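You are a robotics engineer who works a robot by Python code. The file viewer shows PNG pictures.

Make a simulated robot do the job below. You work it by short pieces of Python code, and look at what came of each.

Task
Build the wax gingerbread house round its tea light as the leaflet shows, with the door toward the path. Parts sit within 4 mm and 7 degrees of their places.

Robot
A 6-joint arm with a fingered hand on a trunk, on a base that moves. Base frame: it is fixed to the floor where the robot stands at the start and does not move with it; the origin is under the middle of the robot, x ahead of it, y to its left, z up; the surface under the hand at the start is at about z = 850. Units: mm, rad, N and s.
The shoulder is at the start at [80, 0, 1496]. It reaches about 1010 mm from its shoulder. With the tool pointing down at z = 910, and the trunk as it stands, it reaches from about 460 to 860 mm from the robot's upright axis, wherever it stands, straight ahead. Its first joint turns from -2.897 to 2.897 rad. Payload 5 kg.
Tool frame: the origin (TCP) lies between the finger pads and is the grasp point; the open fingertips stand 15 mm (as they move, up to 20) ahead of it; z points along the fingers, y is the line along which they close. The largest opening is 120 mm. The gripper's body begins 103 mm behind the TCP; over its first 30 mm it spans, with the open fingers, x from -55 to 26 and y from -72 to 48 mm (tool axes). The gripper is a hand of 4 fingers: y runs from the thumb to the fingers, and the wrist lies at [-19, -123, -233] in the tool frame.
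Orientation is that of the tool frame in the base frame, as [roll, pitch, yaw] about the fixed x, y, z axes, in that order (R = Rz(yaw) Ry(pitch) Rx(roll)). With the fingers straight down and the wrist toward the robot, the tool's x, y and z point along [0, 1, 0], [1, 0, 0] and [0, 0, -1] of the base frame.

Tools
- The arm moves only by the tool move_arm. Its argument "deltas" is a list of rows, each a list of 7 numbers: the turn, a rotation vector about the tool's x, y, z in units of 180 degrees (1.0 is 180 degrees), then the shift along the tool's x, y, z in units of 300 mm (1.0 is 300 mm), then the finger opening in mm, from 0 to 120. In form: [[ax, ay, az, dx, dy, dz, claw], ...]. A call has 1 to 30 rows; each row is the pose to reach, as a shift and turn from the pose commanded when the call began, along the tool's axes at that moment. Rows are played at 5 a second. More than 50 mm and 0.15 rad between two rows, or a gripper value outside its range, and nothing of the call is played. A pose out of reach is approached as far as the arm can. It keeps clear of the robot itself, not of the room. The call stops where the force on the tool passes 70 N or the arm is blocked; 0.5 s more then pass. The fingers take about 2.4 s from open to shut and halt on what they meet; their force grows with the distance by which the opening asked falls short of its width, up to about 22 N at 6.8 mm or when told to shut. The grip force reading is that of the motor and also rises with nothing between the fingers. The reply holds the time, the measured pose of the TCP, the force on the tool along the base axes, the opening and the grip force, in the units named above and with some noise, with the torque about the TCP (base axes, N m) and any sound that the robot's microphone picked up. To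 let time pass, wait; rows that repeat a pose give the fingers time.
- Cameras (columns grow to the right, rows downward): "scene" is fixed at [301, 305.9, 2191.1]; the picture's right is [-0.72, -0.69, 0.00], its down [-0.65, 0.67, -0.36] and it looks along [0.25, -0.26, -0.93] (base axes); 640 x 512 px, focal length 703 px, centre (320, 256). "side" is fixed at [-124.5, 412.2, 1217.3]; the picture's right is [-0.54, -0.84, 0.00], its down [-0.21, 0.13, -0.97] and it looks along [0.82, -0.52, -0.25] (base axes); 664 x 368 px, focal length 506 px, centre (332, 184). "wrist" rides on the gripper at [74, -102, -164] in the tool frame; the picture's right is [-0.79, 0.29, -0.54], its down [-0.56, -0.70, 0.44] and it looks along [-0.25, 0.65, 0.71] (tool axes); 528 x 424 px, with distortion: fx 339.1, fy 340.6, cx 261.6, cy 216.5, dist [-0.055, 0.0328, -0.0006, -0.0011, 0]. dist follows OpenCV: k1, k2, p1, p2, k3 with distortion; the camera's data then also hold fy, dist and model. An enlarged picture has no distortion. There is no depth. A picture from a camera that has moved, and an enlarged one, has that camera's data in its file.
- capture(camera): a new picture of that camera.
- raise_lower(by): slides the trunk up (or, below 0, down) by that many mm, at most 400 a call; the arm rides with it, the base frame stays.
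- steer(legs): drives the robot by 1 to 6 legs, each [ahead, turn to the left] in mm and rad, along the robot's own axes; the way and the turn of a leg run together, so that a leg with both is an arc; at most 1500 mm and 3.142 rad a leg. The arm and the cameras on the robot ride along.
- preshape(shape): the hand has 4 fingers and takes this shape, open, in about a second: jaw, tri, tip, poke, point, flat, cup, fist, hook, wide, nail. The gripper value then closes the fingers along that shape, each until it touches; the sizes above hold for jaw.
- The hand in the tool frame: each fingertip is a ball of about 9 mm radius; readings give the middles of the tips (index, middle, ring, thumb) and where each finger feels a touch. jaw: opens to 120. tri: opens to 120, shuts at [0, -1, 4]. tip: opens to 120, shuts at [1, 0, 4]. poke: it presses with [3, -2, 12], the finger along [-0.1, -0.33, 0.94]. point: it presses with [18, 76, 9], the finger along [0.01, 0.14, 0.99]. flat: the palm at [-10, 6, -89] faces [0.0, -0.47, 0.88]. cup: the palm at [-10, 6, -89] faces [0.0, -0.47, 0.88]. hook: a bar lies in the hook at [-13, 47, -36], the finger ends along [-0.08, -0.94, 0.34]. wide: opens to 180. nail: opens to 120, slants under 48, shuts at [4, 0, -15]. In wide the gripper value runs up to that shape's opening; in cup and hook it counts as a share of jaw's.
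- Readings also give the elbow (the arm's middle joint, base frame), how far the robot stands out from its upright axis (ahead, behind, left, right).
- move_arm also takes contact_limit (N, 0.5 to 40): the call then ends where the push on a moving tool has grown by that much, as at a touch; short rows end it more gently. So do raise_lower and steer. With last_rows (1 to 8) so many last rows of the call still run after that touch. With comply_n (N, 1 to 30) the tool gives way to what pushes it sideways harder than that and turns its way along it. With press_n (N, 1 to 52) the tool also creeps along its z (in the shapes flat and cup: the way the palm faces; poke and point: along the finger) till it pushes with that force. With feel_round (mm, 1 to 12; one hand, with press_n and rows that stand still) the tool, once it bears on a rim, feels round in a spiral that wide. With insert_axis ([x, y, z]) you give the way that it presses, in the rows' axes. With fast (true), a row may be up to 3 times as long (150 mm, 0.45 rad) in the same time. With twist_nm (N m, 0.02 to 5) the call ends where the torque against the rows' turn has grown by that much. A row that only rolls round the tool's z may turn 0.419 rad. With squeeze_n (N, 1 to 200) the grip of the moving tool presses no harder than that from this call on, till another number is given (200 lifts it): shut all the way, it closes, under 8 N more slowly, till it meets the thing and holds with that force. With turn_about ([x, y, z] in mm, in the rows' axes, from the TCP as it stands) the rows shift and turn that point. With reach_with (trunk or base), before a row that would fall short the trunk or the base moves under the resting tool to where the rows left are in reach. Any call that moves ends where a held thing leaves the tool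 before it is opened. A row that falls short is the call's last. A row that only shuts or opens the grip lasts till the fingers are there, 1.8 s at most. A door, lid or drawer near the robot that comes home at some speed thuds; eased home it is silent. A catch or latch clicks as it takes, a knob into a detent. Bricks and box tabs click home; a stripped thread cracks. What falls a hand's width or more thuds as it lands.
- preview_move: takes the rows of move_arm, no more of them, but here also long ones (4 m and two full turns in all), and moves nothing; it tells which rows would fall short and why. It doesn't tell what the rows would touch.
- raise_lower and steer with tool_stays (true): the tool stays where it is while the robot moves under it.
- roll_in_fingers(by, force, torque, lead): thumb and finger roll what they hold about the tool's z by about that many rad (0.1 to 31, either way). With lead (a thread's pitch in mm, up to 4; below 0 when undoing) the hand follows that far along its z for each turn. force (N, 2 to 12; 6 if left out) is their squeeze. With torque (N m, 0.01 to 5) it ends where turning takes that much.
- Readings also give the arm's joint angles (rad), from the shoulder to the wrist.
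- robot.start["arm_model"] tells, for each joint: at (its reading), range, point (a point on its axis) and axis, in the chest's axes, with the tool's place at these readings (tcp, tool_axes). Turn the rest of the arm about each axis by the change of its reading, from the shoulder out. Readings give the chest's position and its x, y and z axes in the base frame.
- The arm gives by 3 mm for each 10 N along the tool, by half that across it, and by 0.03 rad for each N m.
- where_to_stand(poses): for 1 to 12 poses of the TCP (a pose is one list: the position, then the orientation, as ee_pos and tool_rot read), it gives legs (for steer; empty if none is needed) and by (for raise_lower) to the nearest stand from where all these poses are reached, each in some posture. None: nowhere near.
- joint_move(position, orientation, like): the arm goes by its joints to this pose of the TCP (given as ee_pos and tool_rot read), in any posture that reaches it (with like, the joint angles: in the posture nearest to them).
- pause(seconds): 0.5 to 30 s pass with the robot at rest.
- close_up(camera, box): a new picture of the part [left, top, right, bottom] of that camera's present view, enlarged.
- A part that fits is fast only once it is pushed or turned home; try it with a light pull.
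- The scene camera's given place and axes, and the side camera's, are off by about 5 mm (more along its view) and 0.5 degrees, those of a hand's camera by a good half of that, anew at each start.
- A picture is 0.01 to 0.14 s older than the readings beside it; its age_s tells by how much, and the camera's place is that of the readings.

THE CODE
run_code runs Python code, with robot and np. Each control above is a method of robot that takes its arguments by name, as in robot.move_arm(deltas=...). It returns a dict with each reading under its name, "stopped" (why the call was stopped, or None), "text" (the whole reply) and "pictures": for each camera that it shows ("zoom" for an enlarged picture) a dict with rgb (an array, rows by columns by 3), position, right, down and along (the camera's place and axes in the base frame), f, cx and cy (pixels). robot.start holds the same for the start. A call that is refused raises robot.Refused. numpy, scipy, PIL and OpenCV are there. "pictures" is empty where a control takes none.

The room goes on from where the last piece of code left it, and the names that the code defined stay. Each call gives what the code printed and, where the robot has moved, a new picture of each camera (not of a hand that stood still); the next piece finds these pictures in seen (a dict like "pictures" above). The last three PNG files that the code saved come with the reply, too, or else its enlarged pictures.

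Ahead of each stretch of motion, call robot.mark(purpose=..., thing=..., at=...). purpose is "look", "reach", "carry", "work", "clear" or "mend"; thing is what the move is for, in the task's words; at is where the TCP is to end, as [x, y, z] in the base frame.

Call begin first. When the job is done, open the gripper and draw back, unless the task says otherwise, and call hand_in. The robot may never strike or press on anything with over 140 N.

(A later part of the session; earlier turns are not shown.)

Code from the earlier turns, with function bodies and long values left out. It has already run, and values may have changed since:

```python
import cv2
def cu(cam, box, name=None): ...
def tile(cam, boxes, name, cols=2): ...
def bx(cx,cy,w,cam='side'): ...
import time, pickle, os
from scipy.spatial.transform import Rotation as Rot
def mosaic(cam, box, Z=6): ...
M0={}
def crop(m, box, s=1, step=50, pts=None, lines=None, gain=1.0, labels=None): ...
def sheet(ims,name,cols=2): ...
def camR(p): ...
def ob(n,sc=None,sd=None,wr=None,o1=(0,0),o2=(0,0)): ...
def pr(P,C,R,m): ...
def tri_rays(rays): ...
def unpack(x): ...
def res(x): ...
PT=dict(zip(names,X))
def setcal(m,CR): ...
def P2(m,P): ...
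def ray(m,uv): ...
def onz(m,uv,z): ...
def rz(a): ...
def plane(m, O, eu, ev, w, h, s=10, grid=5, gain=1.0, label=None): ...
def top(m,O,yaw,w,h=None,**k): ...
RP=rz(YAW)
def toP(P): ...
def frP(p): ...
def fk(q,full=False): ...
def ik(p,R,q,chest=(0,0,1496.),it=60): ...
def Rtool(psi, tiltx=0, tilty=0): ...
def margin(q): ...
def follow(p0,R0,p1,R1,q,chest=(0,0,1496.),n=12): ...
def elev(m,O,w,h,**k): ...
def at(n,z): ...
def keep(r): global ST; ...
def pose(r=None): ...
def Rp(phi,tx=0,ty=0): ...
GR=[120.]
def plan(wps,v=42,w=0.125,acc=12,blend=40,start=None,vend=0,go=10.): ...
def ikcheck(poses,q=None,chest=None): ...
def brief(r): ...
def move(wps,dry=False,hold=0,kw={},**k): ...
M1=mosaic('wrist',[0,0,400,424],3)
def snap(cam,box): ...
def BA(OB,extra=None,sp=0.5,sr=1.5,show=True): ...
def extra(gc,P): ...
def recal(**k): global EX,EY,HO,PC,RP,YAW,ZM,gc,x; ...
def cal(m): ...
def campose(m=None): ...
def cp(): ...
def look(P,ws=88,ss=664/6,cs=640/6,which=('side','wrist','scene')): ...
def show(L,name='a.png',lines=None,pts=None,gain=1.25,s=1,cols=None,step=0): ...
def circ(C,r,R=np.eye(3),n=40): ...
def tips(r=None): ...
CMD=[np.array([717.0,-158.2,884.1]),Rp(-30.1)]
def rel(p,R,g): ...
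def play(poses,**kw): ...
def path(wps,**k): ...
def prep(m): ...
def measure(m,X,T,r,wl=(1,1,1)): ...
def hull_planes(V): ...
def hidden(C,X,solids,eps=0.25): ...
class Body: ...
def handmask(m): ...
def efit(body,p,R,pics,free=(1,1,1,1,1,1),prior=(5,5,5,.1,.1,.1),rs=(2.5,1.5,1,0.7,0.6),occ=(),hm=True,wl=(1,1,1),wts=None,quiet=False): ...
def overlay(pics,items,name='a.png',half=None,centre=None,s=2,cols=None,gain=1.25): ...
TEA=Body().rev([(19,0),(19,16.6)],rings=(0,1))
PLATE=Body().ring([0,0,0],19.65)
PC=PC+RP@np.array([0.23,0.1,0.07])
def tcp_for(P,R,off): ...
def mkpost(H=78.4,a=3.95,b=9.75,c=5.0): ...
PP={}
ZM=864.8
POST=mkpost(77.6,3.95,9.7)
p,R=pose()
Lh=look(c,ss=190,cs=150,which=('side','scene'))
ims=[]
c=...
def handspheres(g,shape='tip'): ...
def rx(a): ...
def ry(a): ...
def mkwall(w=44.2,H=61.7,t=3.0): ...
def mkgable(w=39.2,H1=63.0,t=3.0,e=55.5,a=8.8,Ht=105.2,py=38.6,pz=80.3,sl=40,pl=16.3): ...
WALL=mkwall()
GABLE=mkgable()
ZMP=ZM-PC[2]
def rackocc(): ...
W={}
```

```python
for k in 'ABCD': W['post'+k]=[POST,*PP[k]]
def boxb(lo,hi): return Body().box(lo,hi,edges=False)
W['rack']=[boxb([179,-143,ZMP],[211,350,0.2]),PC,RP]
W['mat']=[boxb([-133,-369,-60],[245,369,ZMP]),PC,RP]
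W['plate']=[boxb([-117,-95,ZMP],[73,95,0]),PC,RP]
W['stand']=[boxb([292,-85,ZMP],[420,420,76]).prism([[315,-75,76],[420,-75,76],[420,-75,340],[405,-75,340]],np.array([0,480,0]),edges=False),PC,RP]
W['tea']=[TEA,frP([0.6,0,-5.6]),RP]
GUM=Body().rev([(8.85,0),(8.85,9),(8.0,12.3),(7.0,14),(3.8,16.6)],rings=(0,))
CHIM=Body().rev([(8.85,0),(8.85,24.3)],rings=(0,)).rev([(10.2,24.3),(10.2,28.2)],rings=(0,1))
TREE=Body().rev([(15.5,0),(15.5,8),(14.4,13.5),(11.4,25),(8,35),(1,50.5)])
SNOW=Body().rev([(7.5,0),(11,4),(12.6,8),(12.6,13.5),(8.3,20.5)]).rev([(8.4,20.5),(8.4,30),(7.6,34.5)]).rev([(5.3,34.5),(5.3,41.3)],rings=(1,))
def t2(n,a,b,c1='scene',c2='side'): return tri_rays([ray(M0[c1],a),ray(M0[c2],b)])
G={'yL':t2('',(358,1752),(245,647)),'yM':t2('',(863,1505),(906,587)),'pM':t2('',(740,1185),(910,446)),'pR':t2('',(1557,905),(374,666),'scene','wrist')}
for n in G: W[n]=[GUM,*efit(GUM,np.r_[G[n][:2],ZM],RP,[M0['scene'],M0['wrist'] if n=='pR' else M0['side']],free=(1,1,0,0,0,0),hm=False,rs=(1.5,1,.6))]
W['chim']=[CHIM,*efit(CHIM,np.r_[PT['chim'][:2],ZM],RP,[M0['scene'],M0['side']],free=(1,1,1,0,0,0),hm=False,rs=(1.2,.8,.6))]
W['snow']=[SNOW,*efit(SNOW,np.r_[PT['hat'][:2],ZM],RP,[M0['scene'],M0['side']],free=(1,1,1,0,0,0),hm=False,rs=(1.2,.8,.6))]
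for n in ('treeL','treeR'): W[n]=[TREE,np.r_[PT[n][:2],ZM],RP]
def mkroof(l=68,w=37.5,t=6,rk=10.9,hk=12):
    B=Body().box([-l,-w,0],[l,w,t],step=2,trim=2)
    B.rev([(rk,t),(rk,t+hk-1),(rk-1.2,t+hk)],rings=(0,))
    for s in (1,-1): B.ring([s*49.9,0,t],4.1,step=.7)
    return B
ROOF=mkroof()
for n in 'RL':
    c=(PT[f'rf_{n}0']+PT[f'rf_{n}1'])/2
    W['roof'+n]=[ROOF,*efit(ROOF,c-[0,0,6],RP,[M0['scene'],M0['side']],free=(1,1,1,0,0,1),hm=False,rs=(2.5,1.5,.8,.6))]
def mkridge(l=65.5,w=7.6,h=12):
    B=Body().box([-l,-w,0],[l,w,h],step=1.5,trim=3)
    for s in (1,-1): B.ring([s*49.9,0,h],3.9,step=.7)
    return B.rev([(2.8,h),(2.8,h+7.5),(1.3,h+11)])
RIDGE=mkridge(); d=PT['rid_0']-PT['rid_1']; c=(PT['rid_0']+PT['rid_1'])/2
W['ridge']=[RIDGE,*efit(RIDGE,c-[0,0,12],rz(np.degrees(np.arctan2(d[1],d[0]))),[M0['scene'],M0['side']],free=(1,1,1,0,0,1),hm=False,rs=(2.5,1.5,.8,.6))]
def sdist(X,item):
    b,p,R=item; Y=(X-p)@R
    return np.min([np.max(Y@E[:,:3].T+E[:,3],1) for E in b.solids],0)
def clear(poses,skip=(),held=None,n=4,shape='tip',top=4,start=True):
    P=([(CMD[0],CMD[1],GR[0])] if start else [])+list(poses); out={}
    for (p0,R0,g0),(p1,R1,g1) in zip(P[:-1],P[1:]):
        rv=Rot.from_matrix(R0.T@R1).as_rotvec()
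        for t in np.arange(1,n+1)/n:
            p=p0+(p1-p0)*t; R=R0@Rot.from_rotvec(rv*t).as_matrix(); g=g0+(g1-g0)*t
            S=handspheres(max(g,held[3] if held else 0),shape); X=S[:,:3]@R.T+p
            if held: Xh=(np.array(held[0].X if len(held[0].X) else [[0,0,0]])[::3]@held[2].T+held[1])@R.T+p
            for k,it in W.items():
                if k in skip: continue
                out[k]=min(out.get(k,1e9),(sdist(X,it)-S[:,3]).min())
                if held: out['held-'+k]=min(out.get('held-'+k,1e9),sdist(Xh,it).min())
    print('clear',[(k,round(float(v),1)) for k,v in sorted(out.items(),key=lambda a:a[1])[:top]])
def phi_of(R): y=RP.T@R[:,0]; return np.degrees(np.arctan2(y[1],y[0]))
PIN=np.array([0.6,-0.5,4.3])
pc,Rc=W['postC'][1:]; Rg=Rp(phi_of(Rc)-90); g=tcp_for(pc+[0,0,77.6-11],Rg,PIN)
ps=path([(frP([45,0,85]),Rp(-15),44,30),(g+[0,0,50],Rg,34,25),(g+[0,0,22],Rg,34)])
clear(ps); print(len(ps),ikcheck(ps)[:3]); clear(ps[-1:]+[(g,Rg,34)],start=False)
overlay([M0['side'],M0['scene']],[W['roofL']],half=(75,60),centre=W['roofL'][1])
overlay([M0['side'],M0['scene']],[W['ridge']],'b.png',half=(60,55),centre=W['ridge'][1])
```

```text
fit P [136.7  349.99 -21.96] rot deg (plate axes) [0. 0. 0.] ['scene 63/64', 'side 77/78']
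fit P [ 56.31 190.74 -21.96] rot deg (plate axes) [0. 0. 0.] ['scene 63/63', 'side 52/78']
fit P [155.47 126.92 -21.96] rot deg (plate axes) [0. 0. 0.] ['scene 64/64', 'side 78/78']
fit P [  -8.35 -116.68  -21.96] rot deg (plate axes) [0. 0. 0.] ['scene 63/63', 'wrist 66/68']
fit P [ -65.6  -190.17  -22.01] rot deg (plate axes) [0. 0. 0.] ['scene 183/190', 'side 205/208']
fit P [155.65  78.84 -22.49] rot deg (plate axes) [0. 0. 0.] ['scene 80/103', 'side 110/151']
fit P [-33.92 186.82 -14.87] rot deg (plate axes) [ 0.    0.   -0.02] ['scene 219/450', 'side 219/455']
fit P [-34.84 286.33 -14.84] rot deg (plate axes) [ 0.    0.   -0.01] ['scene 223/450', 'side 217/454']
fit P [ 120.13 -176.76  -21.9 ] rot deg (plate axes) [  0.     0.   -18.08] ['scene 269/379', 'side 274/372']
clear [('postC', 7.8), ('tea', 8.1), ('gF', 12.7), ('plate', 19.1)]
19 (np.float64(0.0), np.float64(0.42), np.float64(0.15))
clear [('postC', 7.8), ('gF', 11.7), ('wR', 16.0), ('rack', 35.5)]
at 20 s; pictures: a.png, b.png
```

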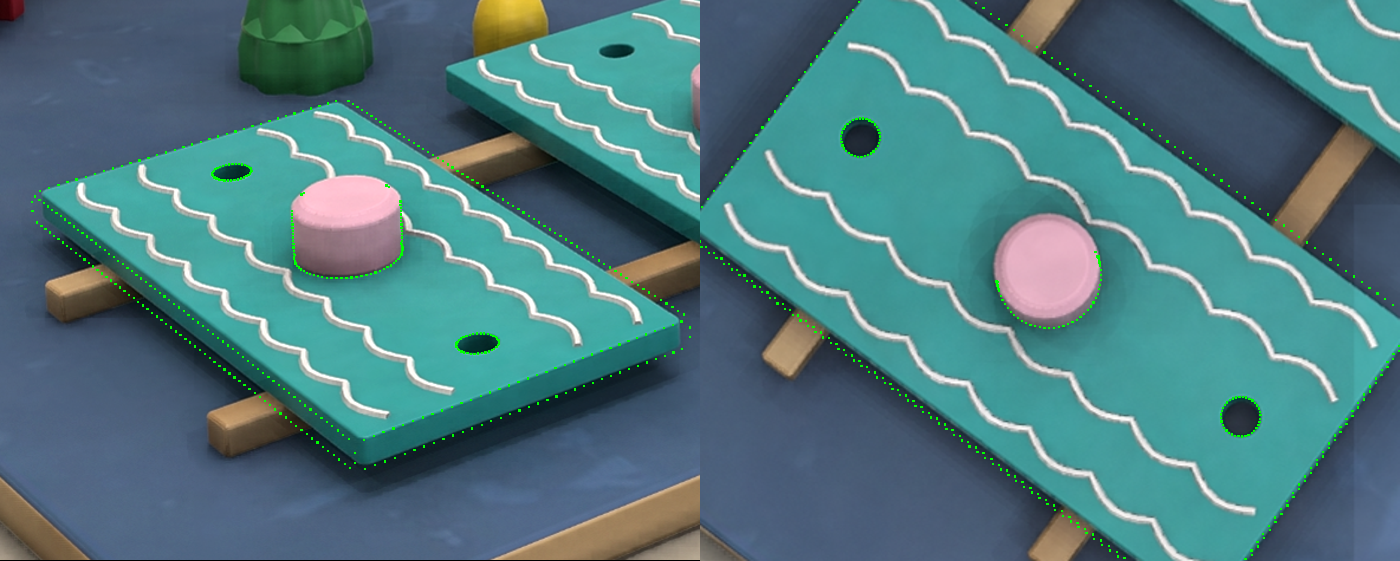

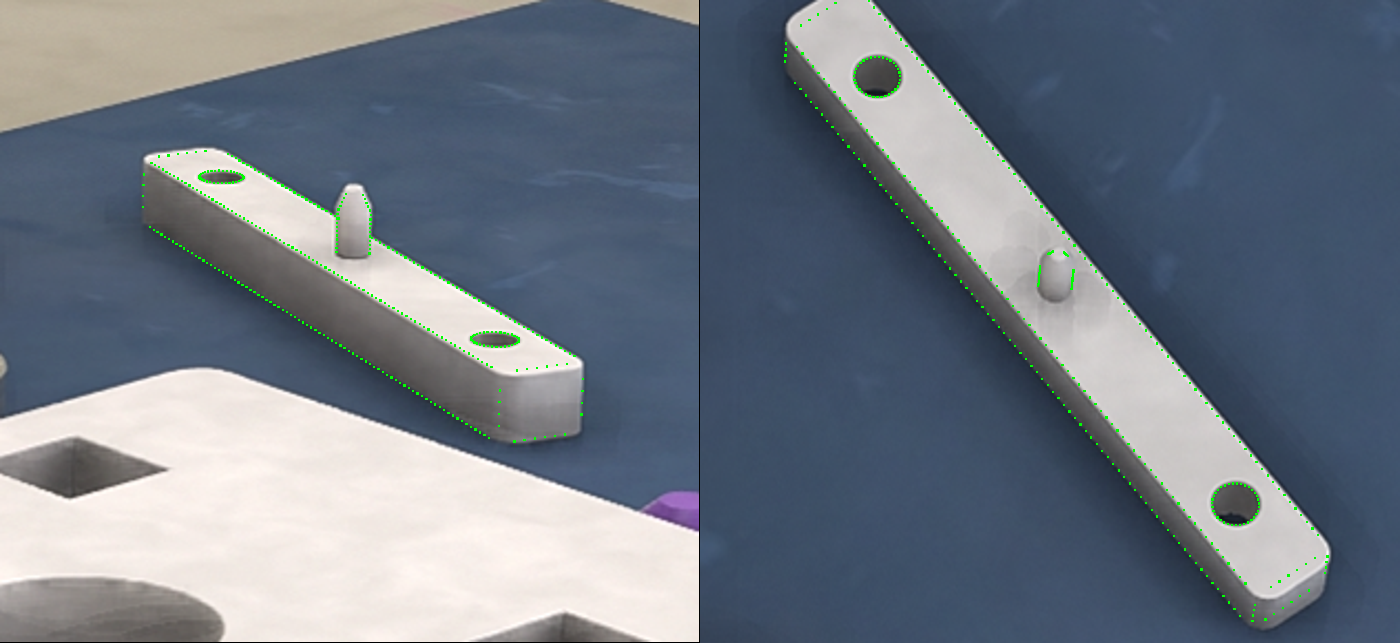

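```python
ROOF=mkroof(67.6,35); RIDGE=mkridge(67.5,7.4)
for n in ('roofL','roofR'): W[n][0]=ROOF
W['ridge'][0]=RIDGE
robot.mark(purpose='reach',thing='corner post',at=[float(a) for a in g])
r=play(ps); cp()
L=look(pc+[0,0,70],ws=130)
def hand_items(r=None):
    p,R=pose(r); B=Body()
    return B,p,R
def showg(L,items,centre,half=35,name='a.png',pts=None):
    B=Body()
    for t in (tips()[[0,3]] if pts is None else pts):
        for e in np.eye(3): B.seg(t-1.5*e,t+1.5*e,0.3,0)
    overlay([L[c] for c in L],items+[(B,np.zeros(3),np.eye(3))],name,half=half,centre=centre)
showg(L,[W['postC']],pc+[0,0,75])
```

```text
rows 19 ik [0.0, 0.42, 0.15]
t 23.8 pos [ 753.8 -104.5  956. ] P [161.28 -20.26  69.24] phi -91.23 zdir [-0.001, 0.005, -1.0] F [0.7, -0.2, 0.2] open 35.5 gf 0.1 stopped None
   tips [1.5, 26.3, 5.6]  [0.3, -28.0, 3.1] chest [0.1, 0.0, 1496.5] ["joints allow a turn about the tool's z of: [0.349, -2.618]"]
   err vs cmd [-0.83 -1.12 -1.7 ] [4.45 1.51 3.92]
campose [ 752.48 -104.01  956.94] P [160.03 -19.6   70.19] vs read [-1.32  0.49  0.94] [-3.35  1.15  4.46]
at 24 s; pictures: scene, wrist, side, a.png
```

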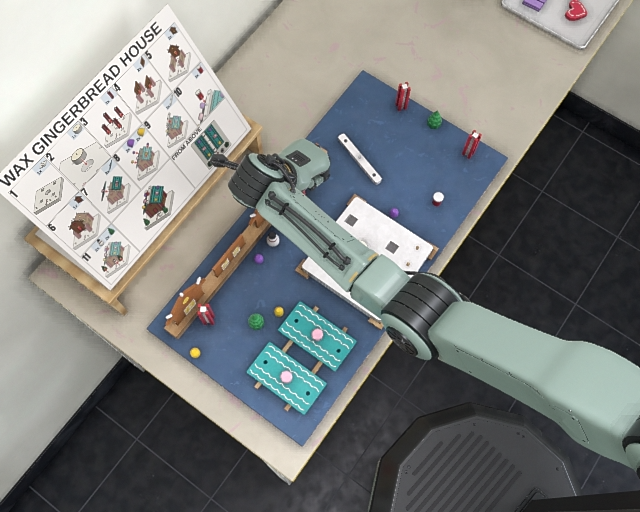

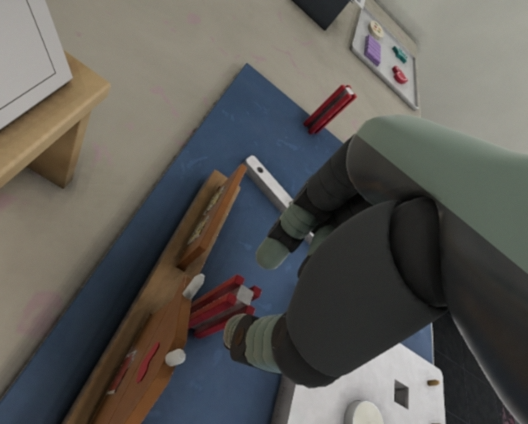

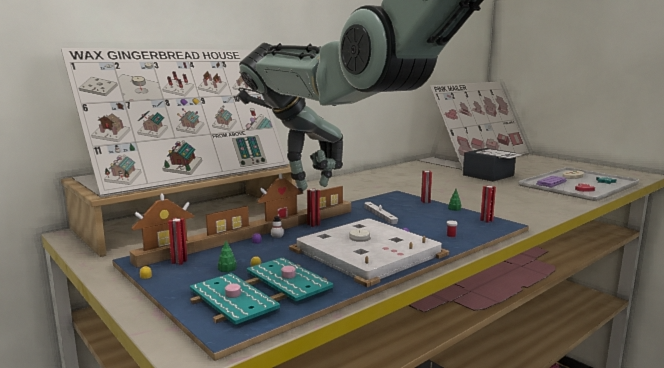

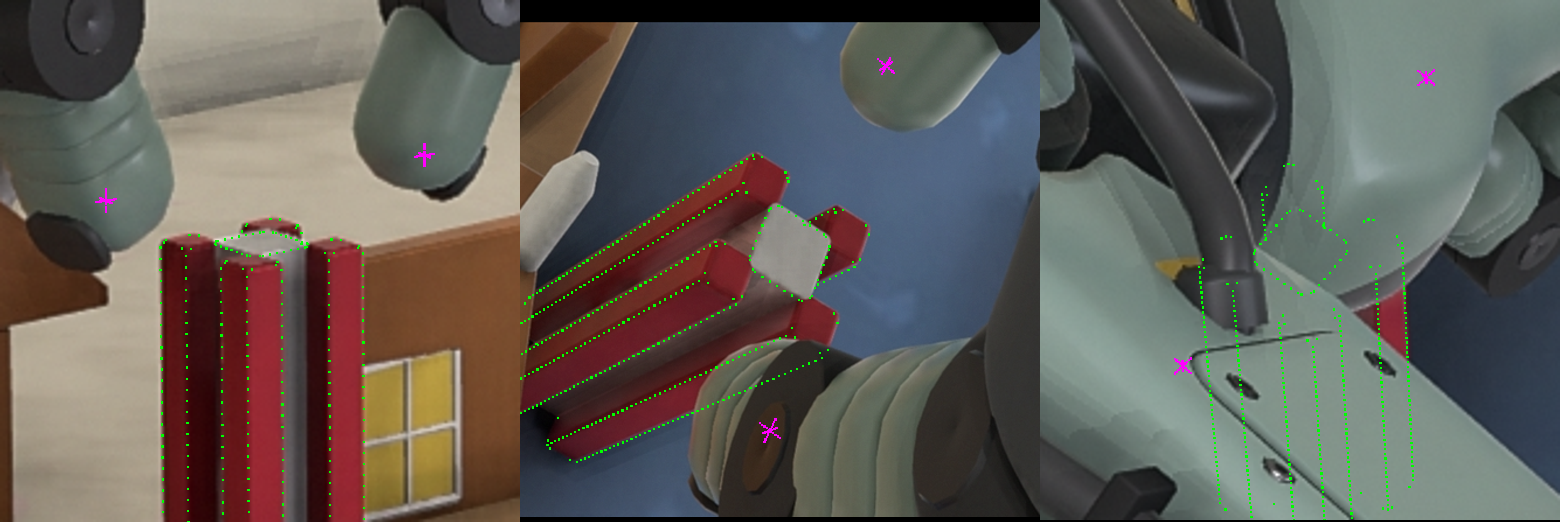

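```python
g2=g+RP@np.array([1.0,0.4,0.8])
r=play(path([(g2+[0,0,10],Rg,32),(g2,Rg,30)],v=14,acc=6)); cp()
L=look(pc+[0,0,70],ws=130,which=('side','wrist'))
showg(L,[W['postC']],pc+[0,0,70],half=30)
```

```text
rows 5 ik [0.0, 0.47, 0.03]
t 25.1 pos [ 756.1 -103.5  935.9] P [163.69 -19.58  49.14] phi -91.12 zdir [-0.004, 0.002, -1.0] F [-0.4, -0.9, -0.3] open 31.2 gf 0.1 stopped None
   tips [1.0, 22.8, 4.8]  [-0.1, -25.4, 2.7] chest [0.3, 0.0, 1496.5] ["joints allow a turn about the tool's z of: [0.175, -2.443]"]
   err vs cmd [ 0.53 -0.65 -0.6 ] [1.13 4.16 5.91]
campose [ 754.03 -103.94  936.68] P [161.58 -19.74  49.93] vs read [-2.07 -0.44  0.78] [-0.83 -0.66  4.09]
at 25 s; pictures: scene, wrist, side, a.png
```

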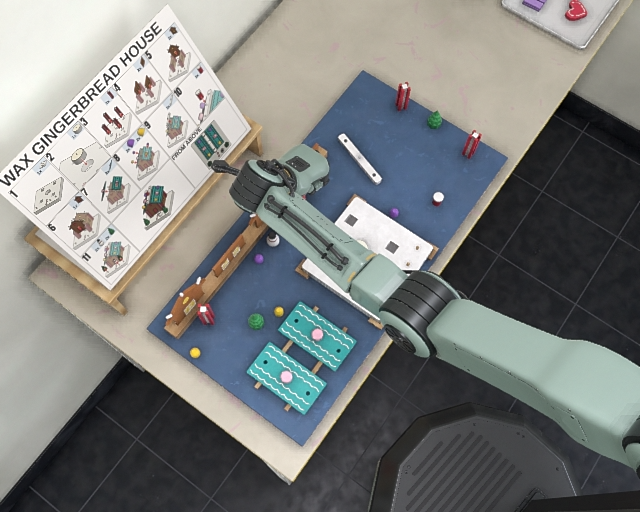

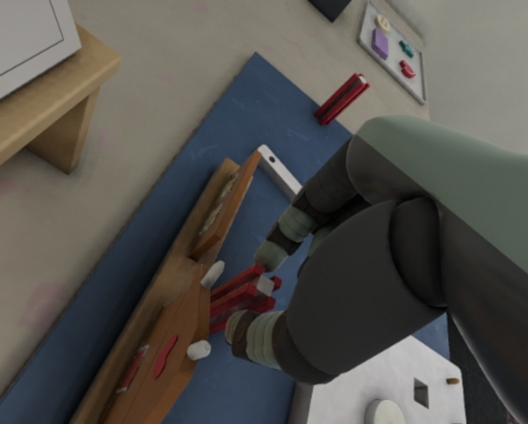

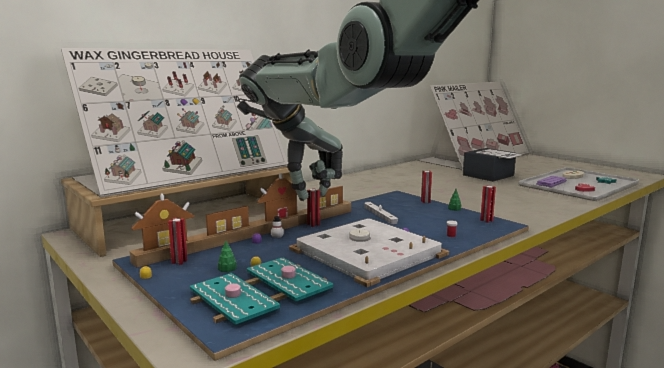

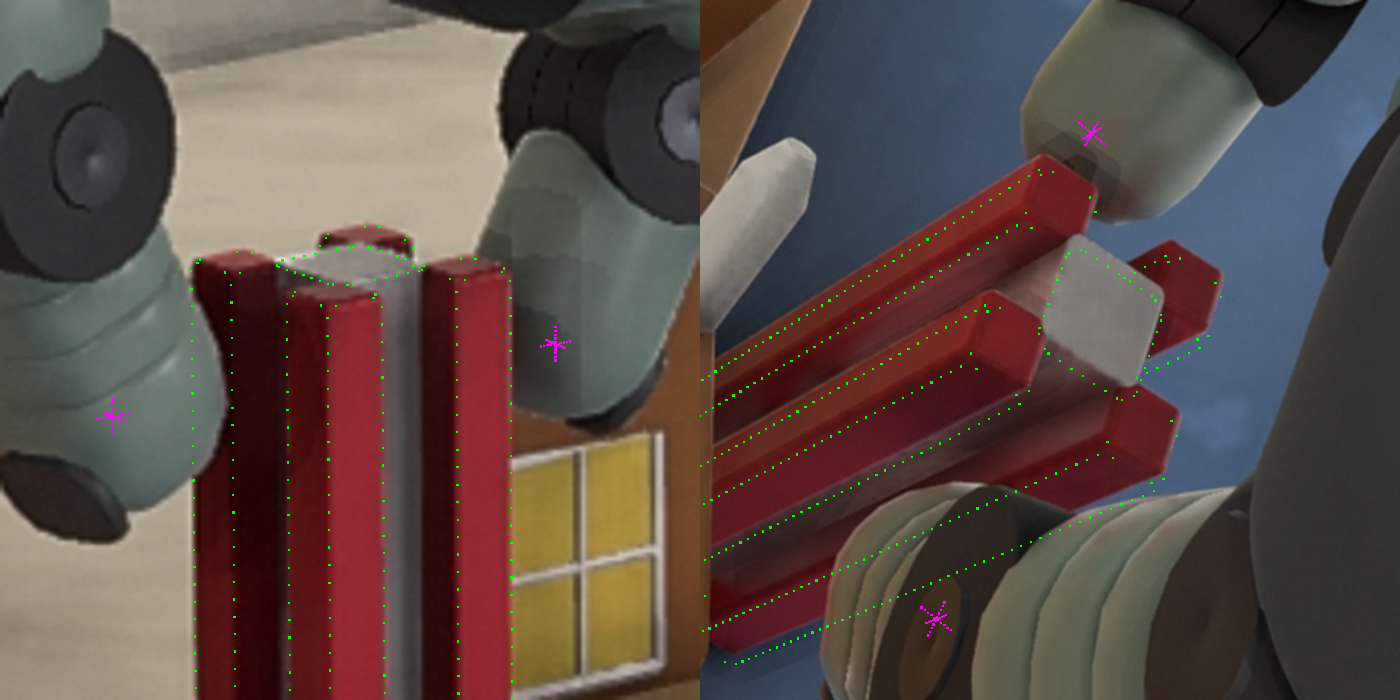

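```python
r=play([(CMD[0],CMD[1],0),(CMD[0],CMD[1],0)],squeeze_n=8); cp()
L=look(pc+[0,0,45],ws=160,which=('side','wrist'))
pq,Rq=efit(POST,pc,Rc,[L['side'],L['wrist']],wl=(0.6,1.5,1),wts={'wrist':0.3})
showg(L,[(POST,pq,Rq)],pc+[0,0,45],half=45)
```

```text
rows 2 ik [0.0, 0.52, 0.01]
t 26.6 pos [ 756.  -103.6  935.5] P [163.58 -19.67  48.74] phi -91.69 zdir [-0.002, 0.003, -1.0] F [-0.6, -0.1, -0.1] open 18.0 gf 5.5 stopped None
   tips [2.9, 15.9, 4.5]  [-1.3, -18.1, 1.9] chest [0.3, 0.0, 1496.5] ['mean force: [0.16, 0.27, 0.12]', 'touch: [[0.5, 9.0, 4.8], -, -, [-3.2, -10.9, 2.1]]', "joints allow a turn about the tool's z of: [0.175, -2.443]"]
   err vs cmd [ 0.43 -0.75 -1.  ] [ 2.36  2.27 -4.08]
campose [ 753.5  -104.8   935.61] P [160.94 -20.52  48.85] vs read [-2.5  -1.2   0.11] [-2.07  1.56  5.26]
fit P [160.9  -16.79 -21.31] rot deg (plate axes) [0.74 2.05 5.3 ] ['side 354/362', 'wrist 157/381']
at 27 s; pictures: scene, wrist, side, a.png
```

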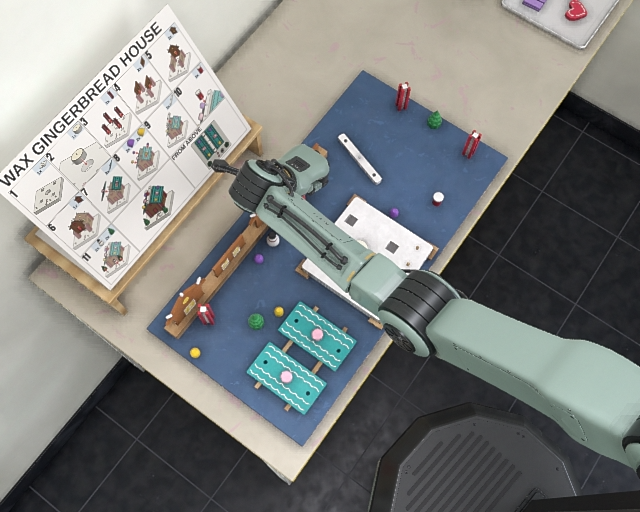

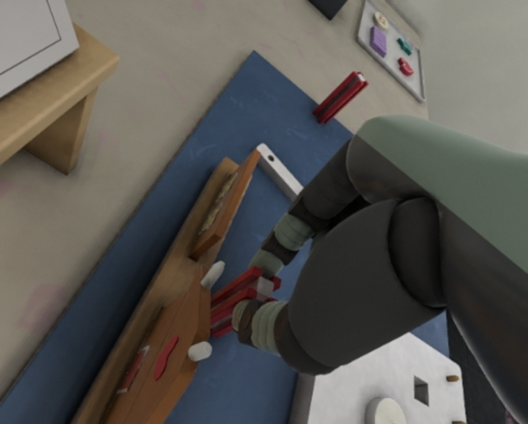

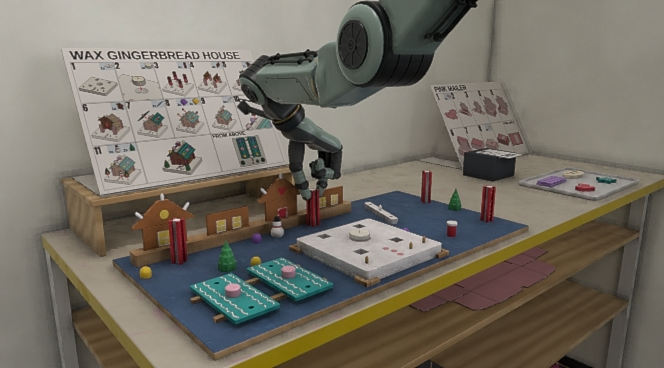

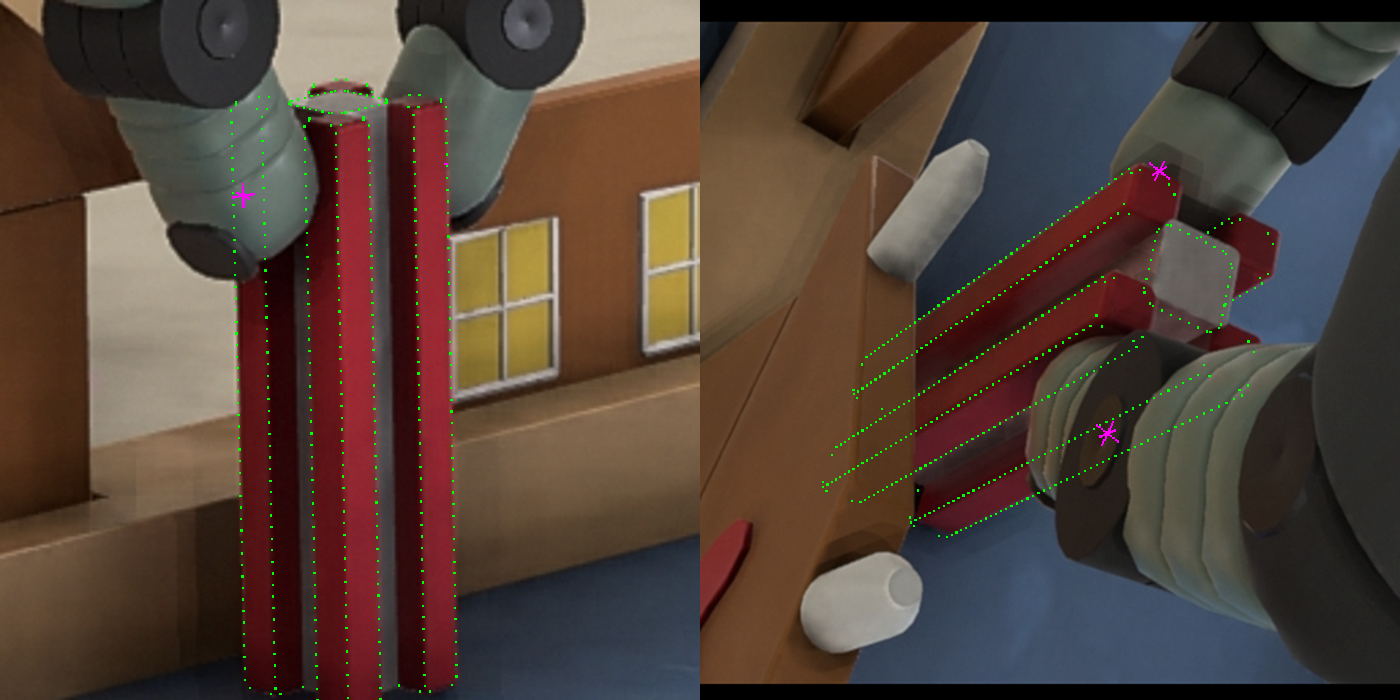

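```python
def inhand(p,R): return (p-CMD[0])@CMD[1],CMD[1].T@R
def toolfor(p,R,H): Rt=R@H[1].T; return p-Rt@H[0],Rt
HOLE={'BL':[49.9,45,0],'BR':[49.9,-45,0],'FL':[-49.9,45,0],'FR':[-49.9,-45,0]}
H=inhand(pc,RP@rz(5.3))
ph,Rh=toolfor(frP(HOLE['BL'])+[0,0,8],RP@rz(90),H)
W.pop('postC')
ps=path([(CMD[0]+RP@[-4,0,42],None,0,20),(frP([100,15,96]),Rp(-60),0,30),(ph+[0,0,14],Rh,0,14),(ph,Rh,0)],v=32,acc=8)
clear(ps,held=(POST,*H,19),top=6); print(len(ps))
robot.mark(purpose='carry',thing='corner post',at=[float(a) for a in ph-[0,0,24]])
r=play(ps); cp()
def seepost(guess,which=('side','scene'),show=True,rs=(3,2,1.2,.8,.6)):
    L=look(guess[0]+[0,0,36],which=which)
    best=efit(POST,*guess,[L[c] for c in which],wl=(0.5,1.5,1),rs=rs)
    if show: overlay([L[c] for c in which],[(POST,*best),(PLATE,PC,RP)],half=(32,50),centre=guess[0]+[0,0,34])
    return best,L
(pq,Rq),L=seepost((frP(HOLE['BL'])+[0,0,8],RP@rz(90)))
```

```text
clear [('held-mat', 1.1), ('held-rack', 5.7), ('held-plate', 8.0), ('gF', 10.8), ('wR', 15.3), ('held-wR', 18.9)]
18
rows 18 ik [0.0, 0.41, 0.17]
t 30.7 pos [634.1 -56.9 965.3] P [49.17 43.19 78.54] phi -7.12 zdir [-0.002, 0.001, -1.0] F [-0.8, -1.1, -0.1] open 13.1 gf 7.8 stopped None
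   tips [1.8, 13.4, 4.4]  [0.3, -15.5, 2.9] chest [0.4, -0.1, 1496.5] ['touch: [[0.8, 6.3, 4.4], -, -, [0.3, -9.2, 2.2]]', "joints allow a turn about the tool's z of: [1.92, -1.92]"]
   err vs cmd [-0.54 -2.29 -1.16] [ 0.96  2.61 -6.37]
campose [633.28 -54.88 965.32] P [48.64 45.3  78.56] vs read [-0.82  2.02  0.02] [-0.5  -1.22  5.73]
fit P [50.62 45.18  6.51] rot deg (plate axes) [ 2.16 -1.22 91.74] ['side 66/318', 'scene 56/261']
at 31 s; pictures: scene, wrist, side, a.png
```

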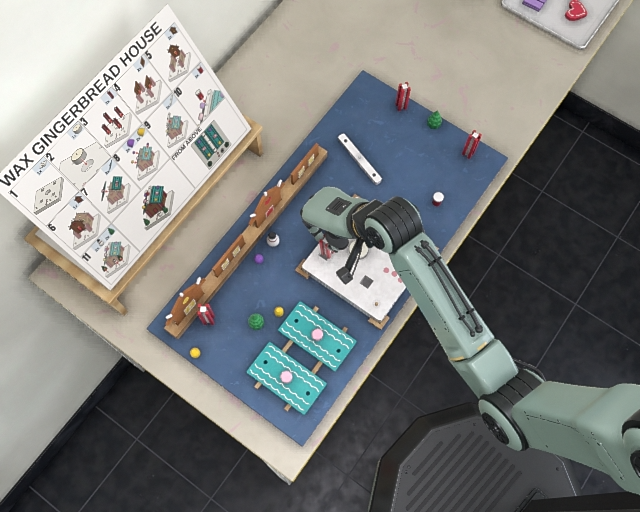

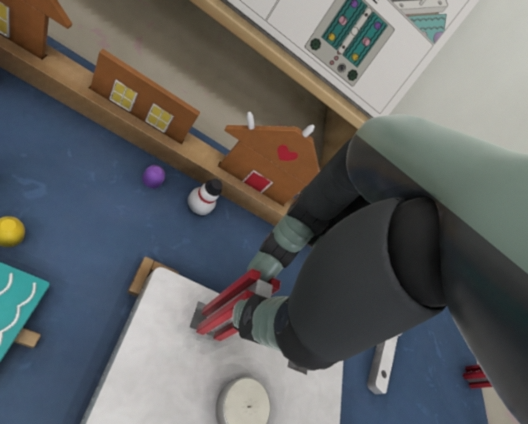

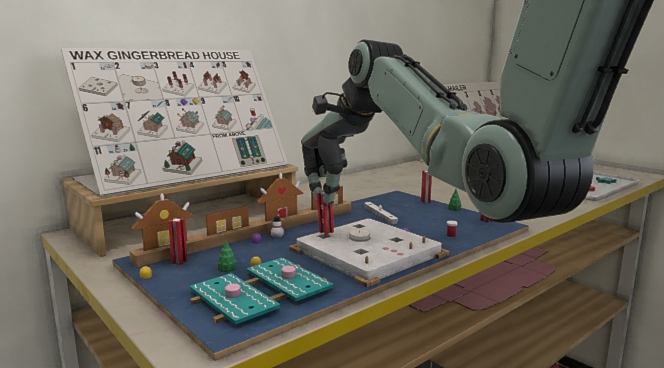

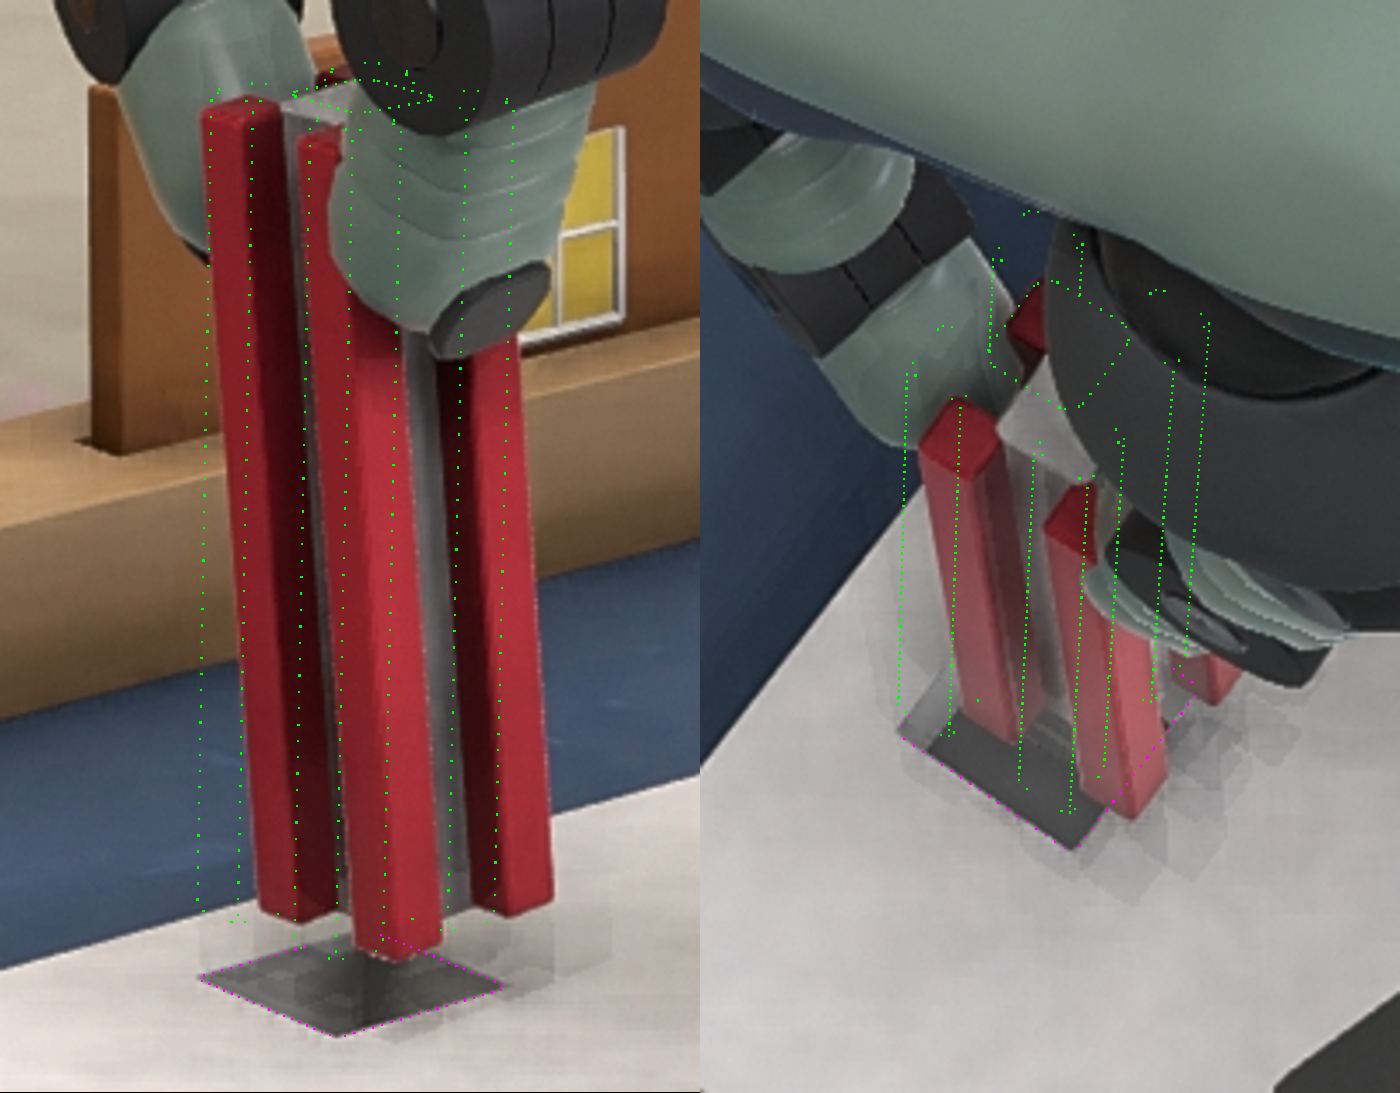

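```python
from scipy.optimize import minimize
def cmask(m,cls):
    lab=prep(m); Lh,a,b=lab[...,0],lab[...,1],lab[...,2]; ch=np.hypot(a,b); hue=np.degrees(np.arctan2(b,a))
    if cls=='red': return (a>13)&(hue<39)&(hue>-12)&(ch>0.38*Lh)
    if cls=='brown': return (hue>42)&(hue<68)&(ch>0.6*Lh)&(ch>14)
    if cls=='teal': return (a<-15)&(b<4)&(b>-16)
    if cls=='yellow': return (hue>72)&(hue<102)&(ch>25)
    if cls=='purple': return (hue<-35)&(hue>-65)&(ch>24)
    if cls=='green': return (a<-14)&(b>9)
def verts(E):
    from scipy.spatial import HalfspaceIntersection
    from scipy.optimize import linprog
    r=linprog([0,0,0,-1],A_ub=np.c_[E[:,:3],np.ones(len(E))],b_ub=-E[:,3],bounds=[(None,None)]*4)
    return np.unique(np.round(HalfspaceIntersection(E,r.x[:3]).intersections,2),axis=0)
def bverts(b):
    if not hasattr(b,'V'): b.V=[verts(E) for E in b.solids]
    return b.V
def render(m,b,p,R,lab,sc=1.0,shape=None,off=(0,0)):
    im=np.zeros(shape,np.uint8); V=[v@R.T+p for v in bverts(b)]
    for i in np.argsort([-np.linalg.norm(v.mean(0)-m['C']) for v in V]):
        u=((P2(m,V[i])-off)*sc-0.5)*16
        cv2.fillConvexPoly(im,cv2.convexHull(u.astype(np.int32)),int(255*lab[i]),cv2.LINE_AA,4)
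    return im
def rfit(b,p,R,pics,cls,lab=None,piv=(0,0,0),sig=(3,3,2,3,3,5),others=(),it=14,pop=60,margin_mm=12,seed=0,quiet=False):
    lab=lab or [1]*len(b.solids); D=[]; piv=np.array(piv,float)
    for m in pics:
        k=m['f']/np.linalg.norm(p-m['C']); sc=min(1,2.5/k); u=P2(m,np.vstack(bverts(b))@R.T+p); Hh,Ww=m['rgb'].shape[:2]
        l,t=np.maximum(u.min(0)-margin_mm*k,0).astype(int); r_,b_=np.minimum(u.max(0)+margin_mm*k,[Ww,Hh]).astype(int)
        sz=(int((r_-l)*sc),int((b_-t)*sc)); sc=sz[0]/(r_-l)
        mk=cmask(m,cls); hm=handmask(m)&~mk
        w=np.where(mk,1.,np.where(hm,-0.05,-1.)).astype(np.float32)
        for ob_,op,oR in others: w[render(m,ob_,op,oR,[1]*len(ob_.solids),1,w.shape)>10]=0
        w=cv2.resize(w[t:b_,l:r_],sz,interpolation=cv2.INTER_AREA); D.append((m,w/(k*sc)**2/255,sc,(l,t)))
    def ap(z):
        dR=RP@Rot.from_rotvec(np.radians(z[3:])).as_matrix()@RP.T; c=p+R@piv
        return c+RP@z[:3]-dR@R@piv,dR@R
    def f(z):
        pp,RR=ap(z); return -sum(float((render(m,b,pp,RR,lab,sc,w.shape,o)*w).sum()) for m,w,sc,o in D)
    rng=np.random.default_rng(seed); mu=np.zeros(6); C=np.diag(np.array(sig,float)**2+1e-12)
    for _ in range(it):
        Z=rng.multivariate_normal(mu,C,pop); Z[0]=mu; F=np.array([f(z) for z in Z]); e=Z[np.argsort(F)[:pop//5]]
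        C=0.45*C+0.55*((e-mu).T@(e-mu))/len(e); mu=e.mean(0)
    pp,RR=ap(mu)
    if not quiet: print('region P',toP(pp),'score',round(f(mu)))
    return pp,RR
def rpy(R,yaw0=0):
    Rr=RP.T@R@rz(-yaw0); return np.degrees(Rot.from_matrix(Rr).as_rotvec())
def seepost(guess,which=('side','scene'),show=True,L=None,sig=(2,2,1.5,4,4,5),yaw0=0):
    L=L or look(guess[0]+[0,0,36],which=which); pics=[L[c] for c in which]
    oth=[W[k] for k in W if k.startswith('post')]
    q=rfit(POST,*guess,pics,'red',lab=[1,1,1,1,0],piv=(0,0,66),sig=sig,others=oth,it=20)
    best=efit(POST,*q,pics,wl=(0.5,1.5,1),rs=(1.2,.8,.6))
    print('tilt/yaw',rpy(best[1],yaw0))
    if show: overlay(pics,[(POST,*best),(PLATE,PC,RP)],half=(32,50),centre=guess[0]+[0,0,34])
    return best,L
t=time.time()
(pq,Rq),L=seepost((frP(HOLE['BL'])+[0,0,8],RP@rz(90)),L=L,yaw0=90); print(time.time()-t)
```

```text
region P [45.35 41.6   7.93] score -1668
fit P [45.   42.48  8.39] rot deg (plate axes) [-2.74  3.84 90.42] ['side 298/317', 'scene 199/279']
tilt/yaw [-4.19  0.7   0.47]
3.054856777191162
at 31 s; pictures: a.png
```

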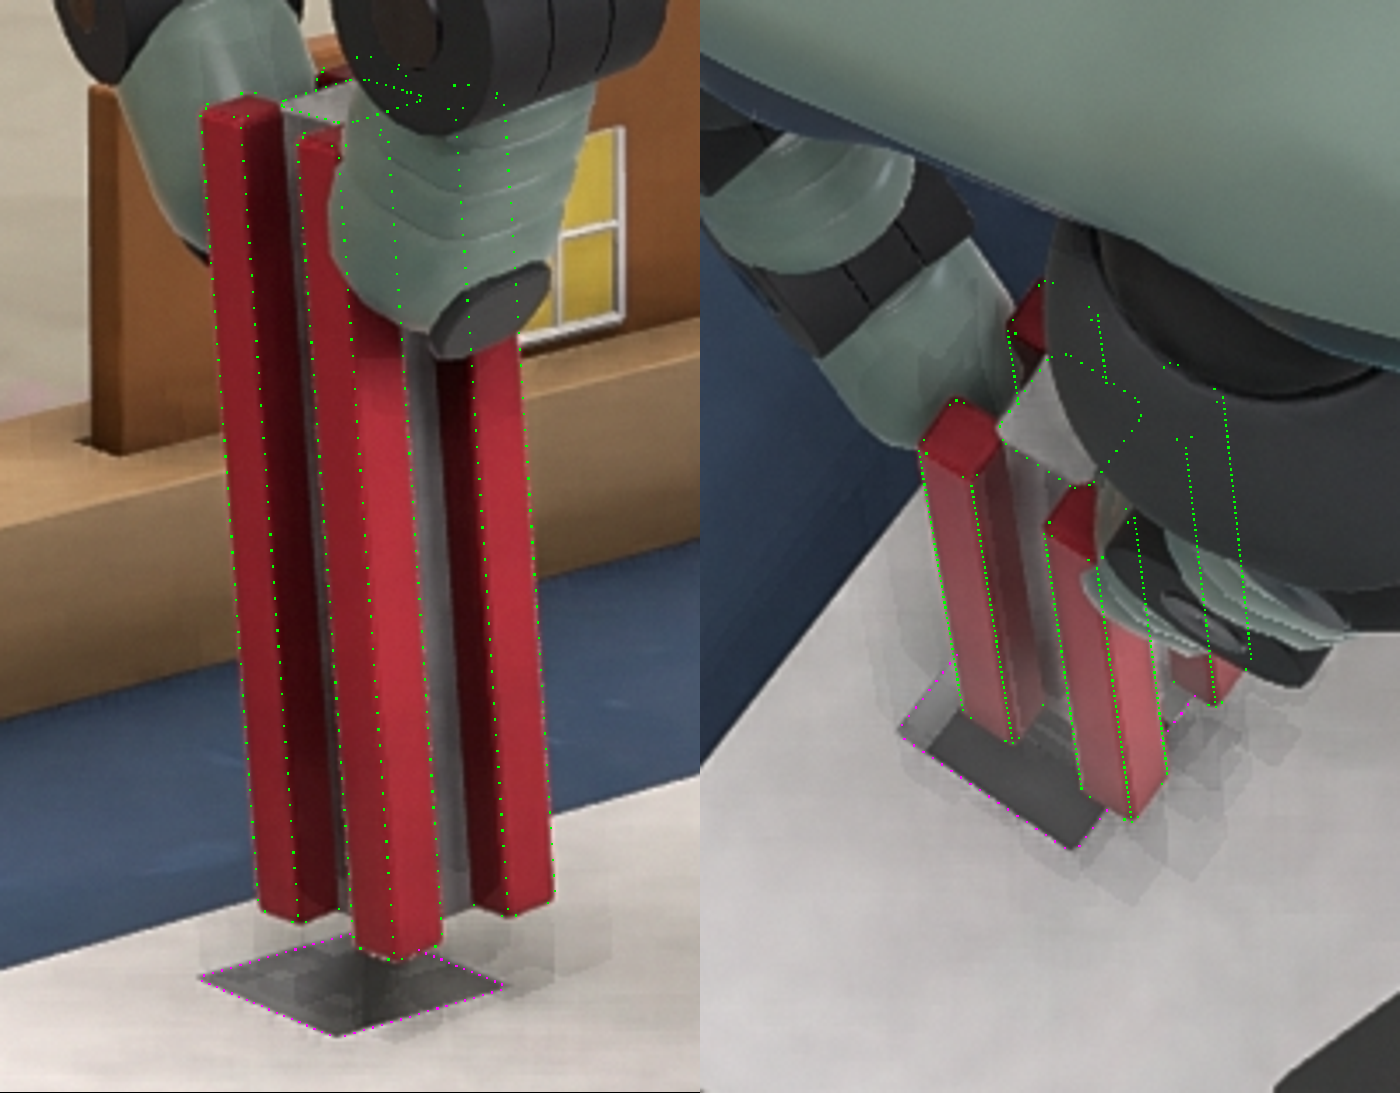

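```python
def bring(obj,tgt,n=None,**kw):
    H=inhand(*obj); p1,R1=toolfor(*tgt,H)
    rv=Rot.from_matrix(CMD[1].T@R1).as_rotvec(); d=p1-CMD[0]
    n=n or int(np.clip(max(np.linalg.norm(d)/3,np.linalg.norm(rv)/0.03),2,8))
    s=(1-np.cos(np.pi*np.arange(1,n+1)/n))/2
    return play([(CMD[0]+d*k,CMD[1]@Rot.from_rotvec(rv*k).as_matrix(),GR[0]) for k in s],**kw)
tg=(frP(HOLE['BL'])+[0,0,2.5],RP@rz(90))
r=bring((pq,Rq),tg)
(pq,Rq),L=seepost(tg,yaw0=90,sig=(1,1,1,1.5,1.5,2))
```

```text
rows 2 ik [0.0, 0.68, 0.04]
t 31.4 pos [638.9 -57.4 958.8] P [53.86 42.04 72.04] phi -7.08 zdir [0.011, 0.071, -0.997] F [0.5, 0.0, 0.0] open 13.1 gf 8.2 stopped None
   tips [1.8, 13.4, 4.4]  [0.3, -15.5, 2.9] chest [0.6, -0.5, 1496.5] ['touch: [[2.2, 7.3, 4.6], -, -, [0.4, -8.9, 2.3]]', "joints allow a turn about the tool's z of: [1.92, -2.618]"]
   err vs cmd [-0.11 -0.63 -1.84] [-2.01  0.66  2.68]
region P [50.77 43.07  2.24] score -1727
fit P [50.03 44.12  2.69] rot deg (plate axes) [ 0.    0.44 90.96] ['side 282/308', 'scene 260/325']
tilt/yaw [-0.28  0.28  0.96]
at 31 s; pictures: scene, wrist, side, a.png
```

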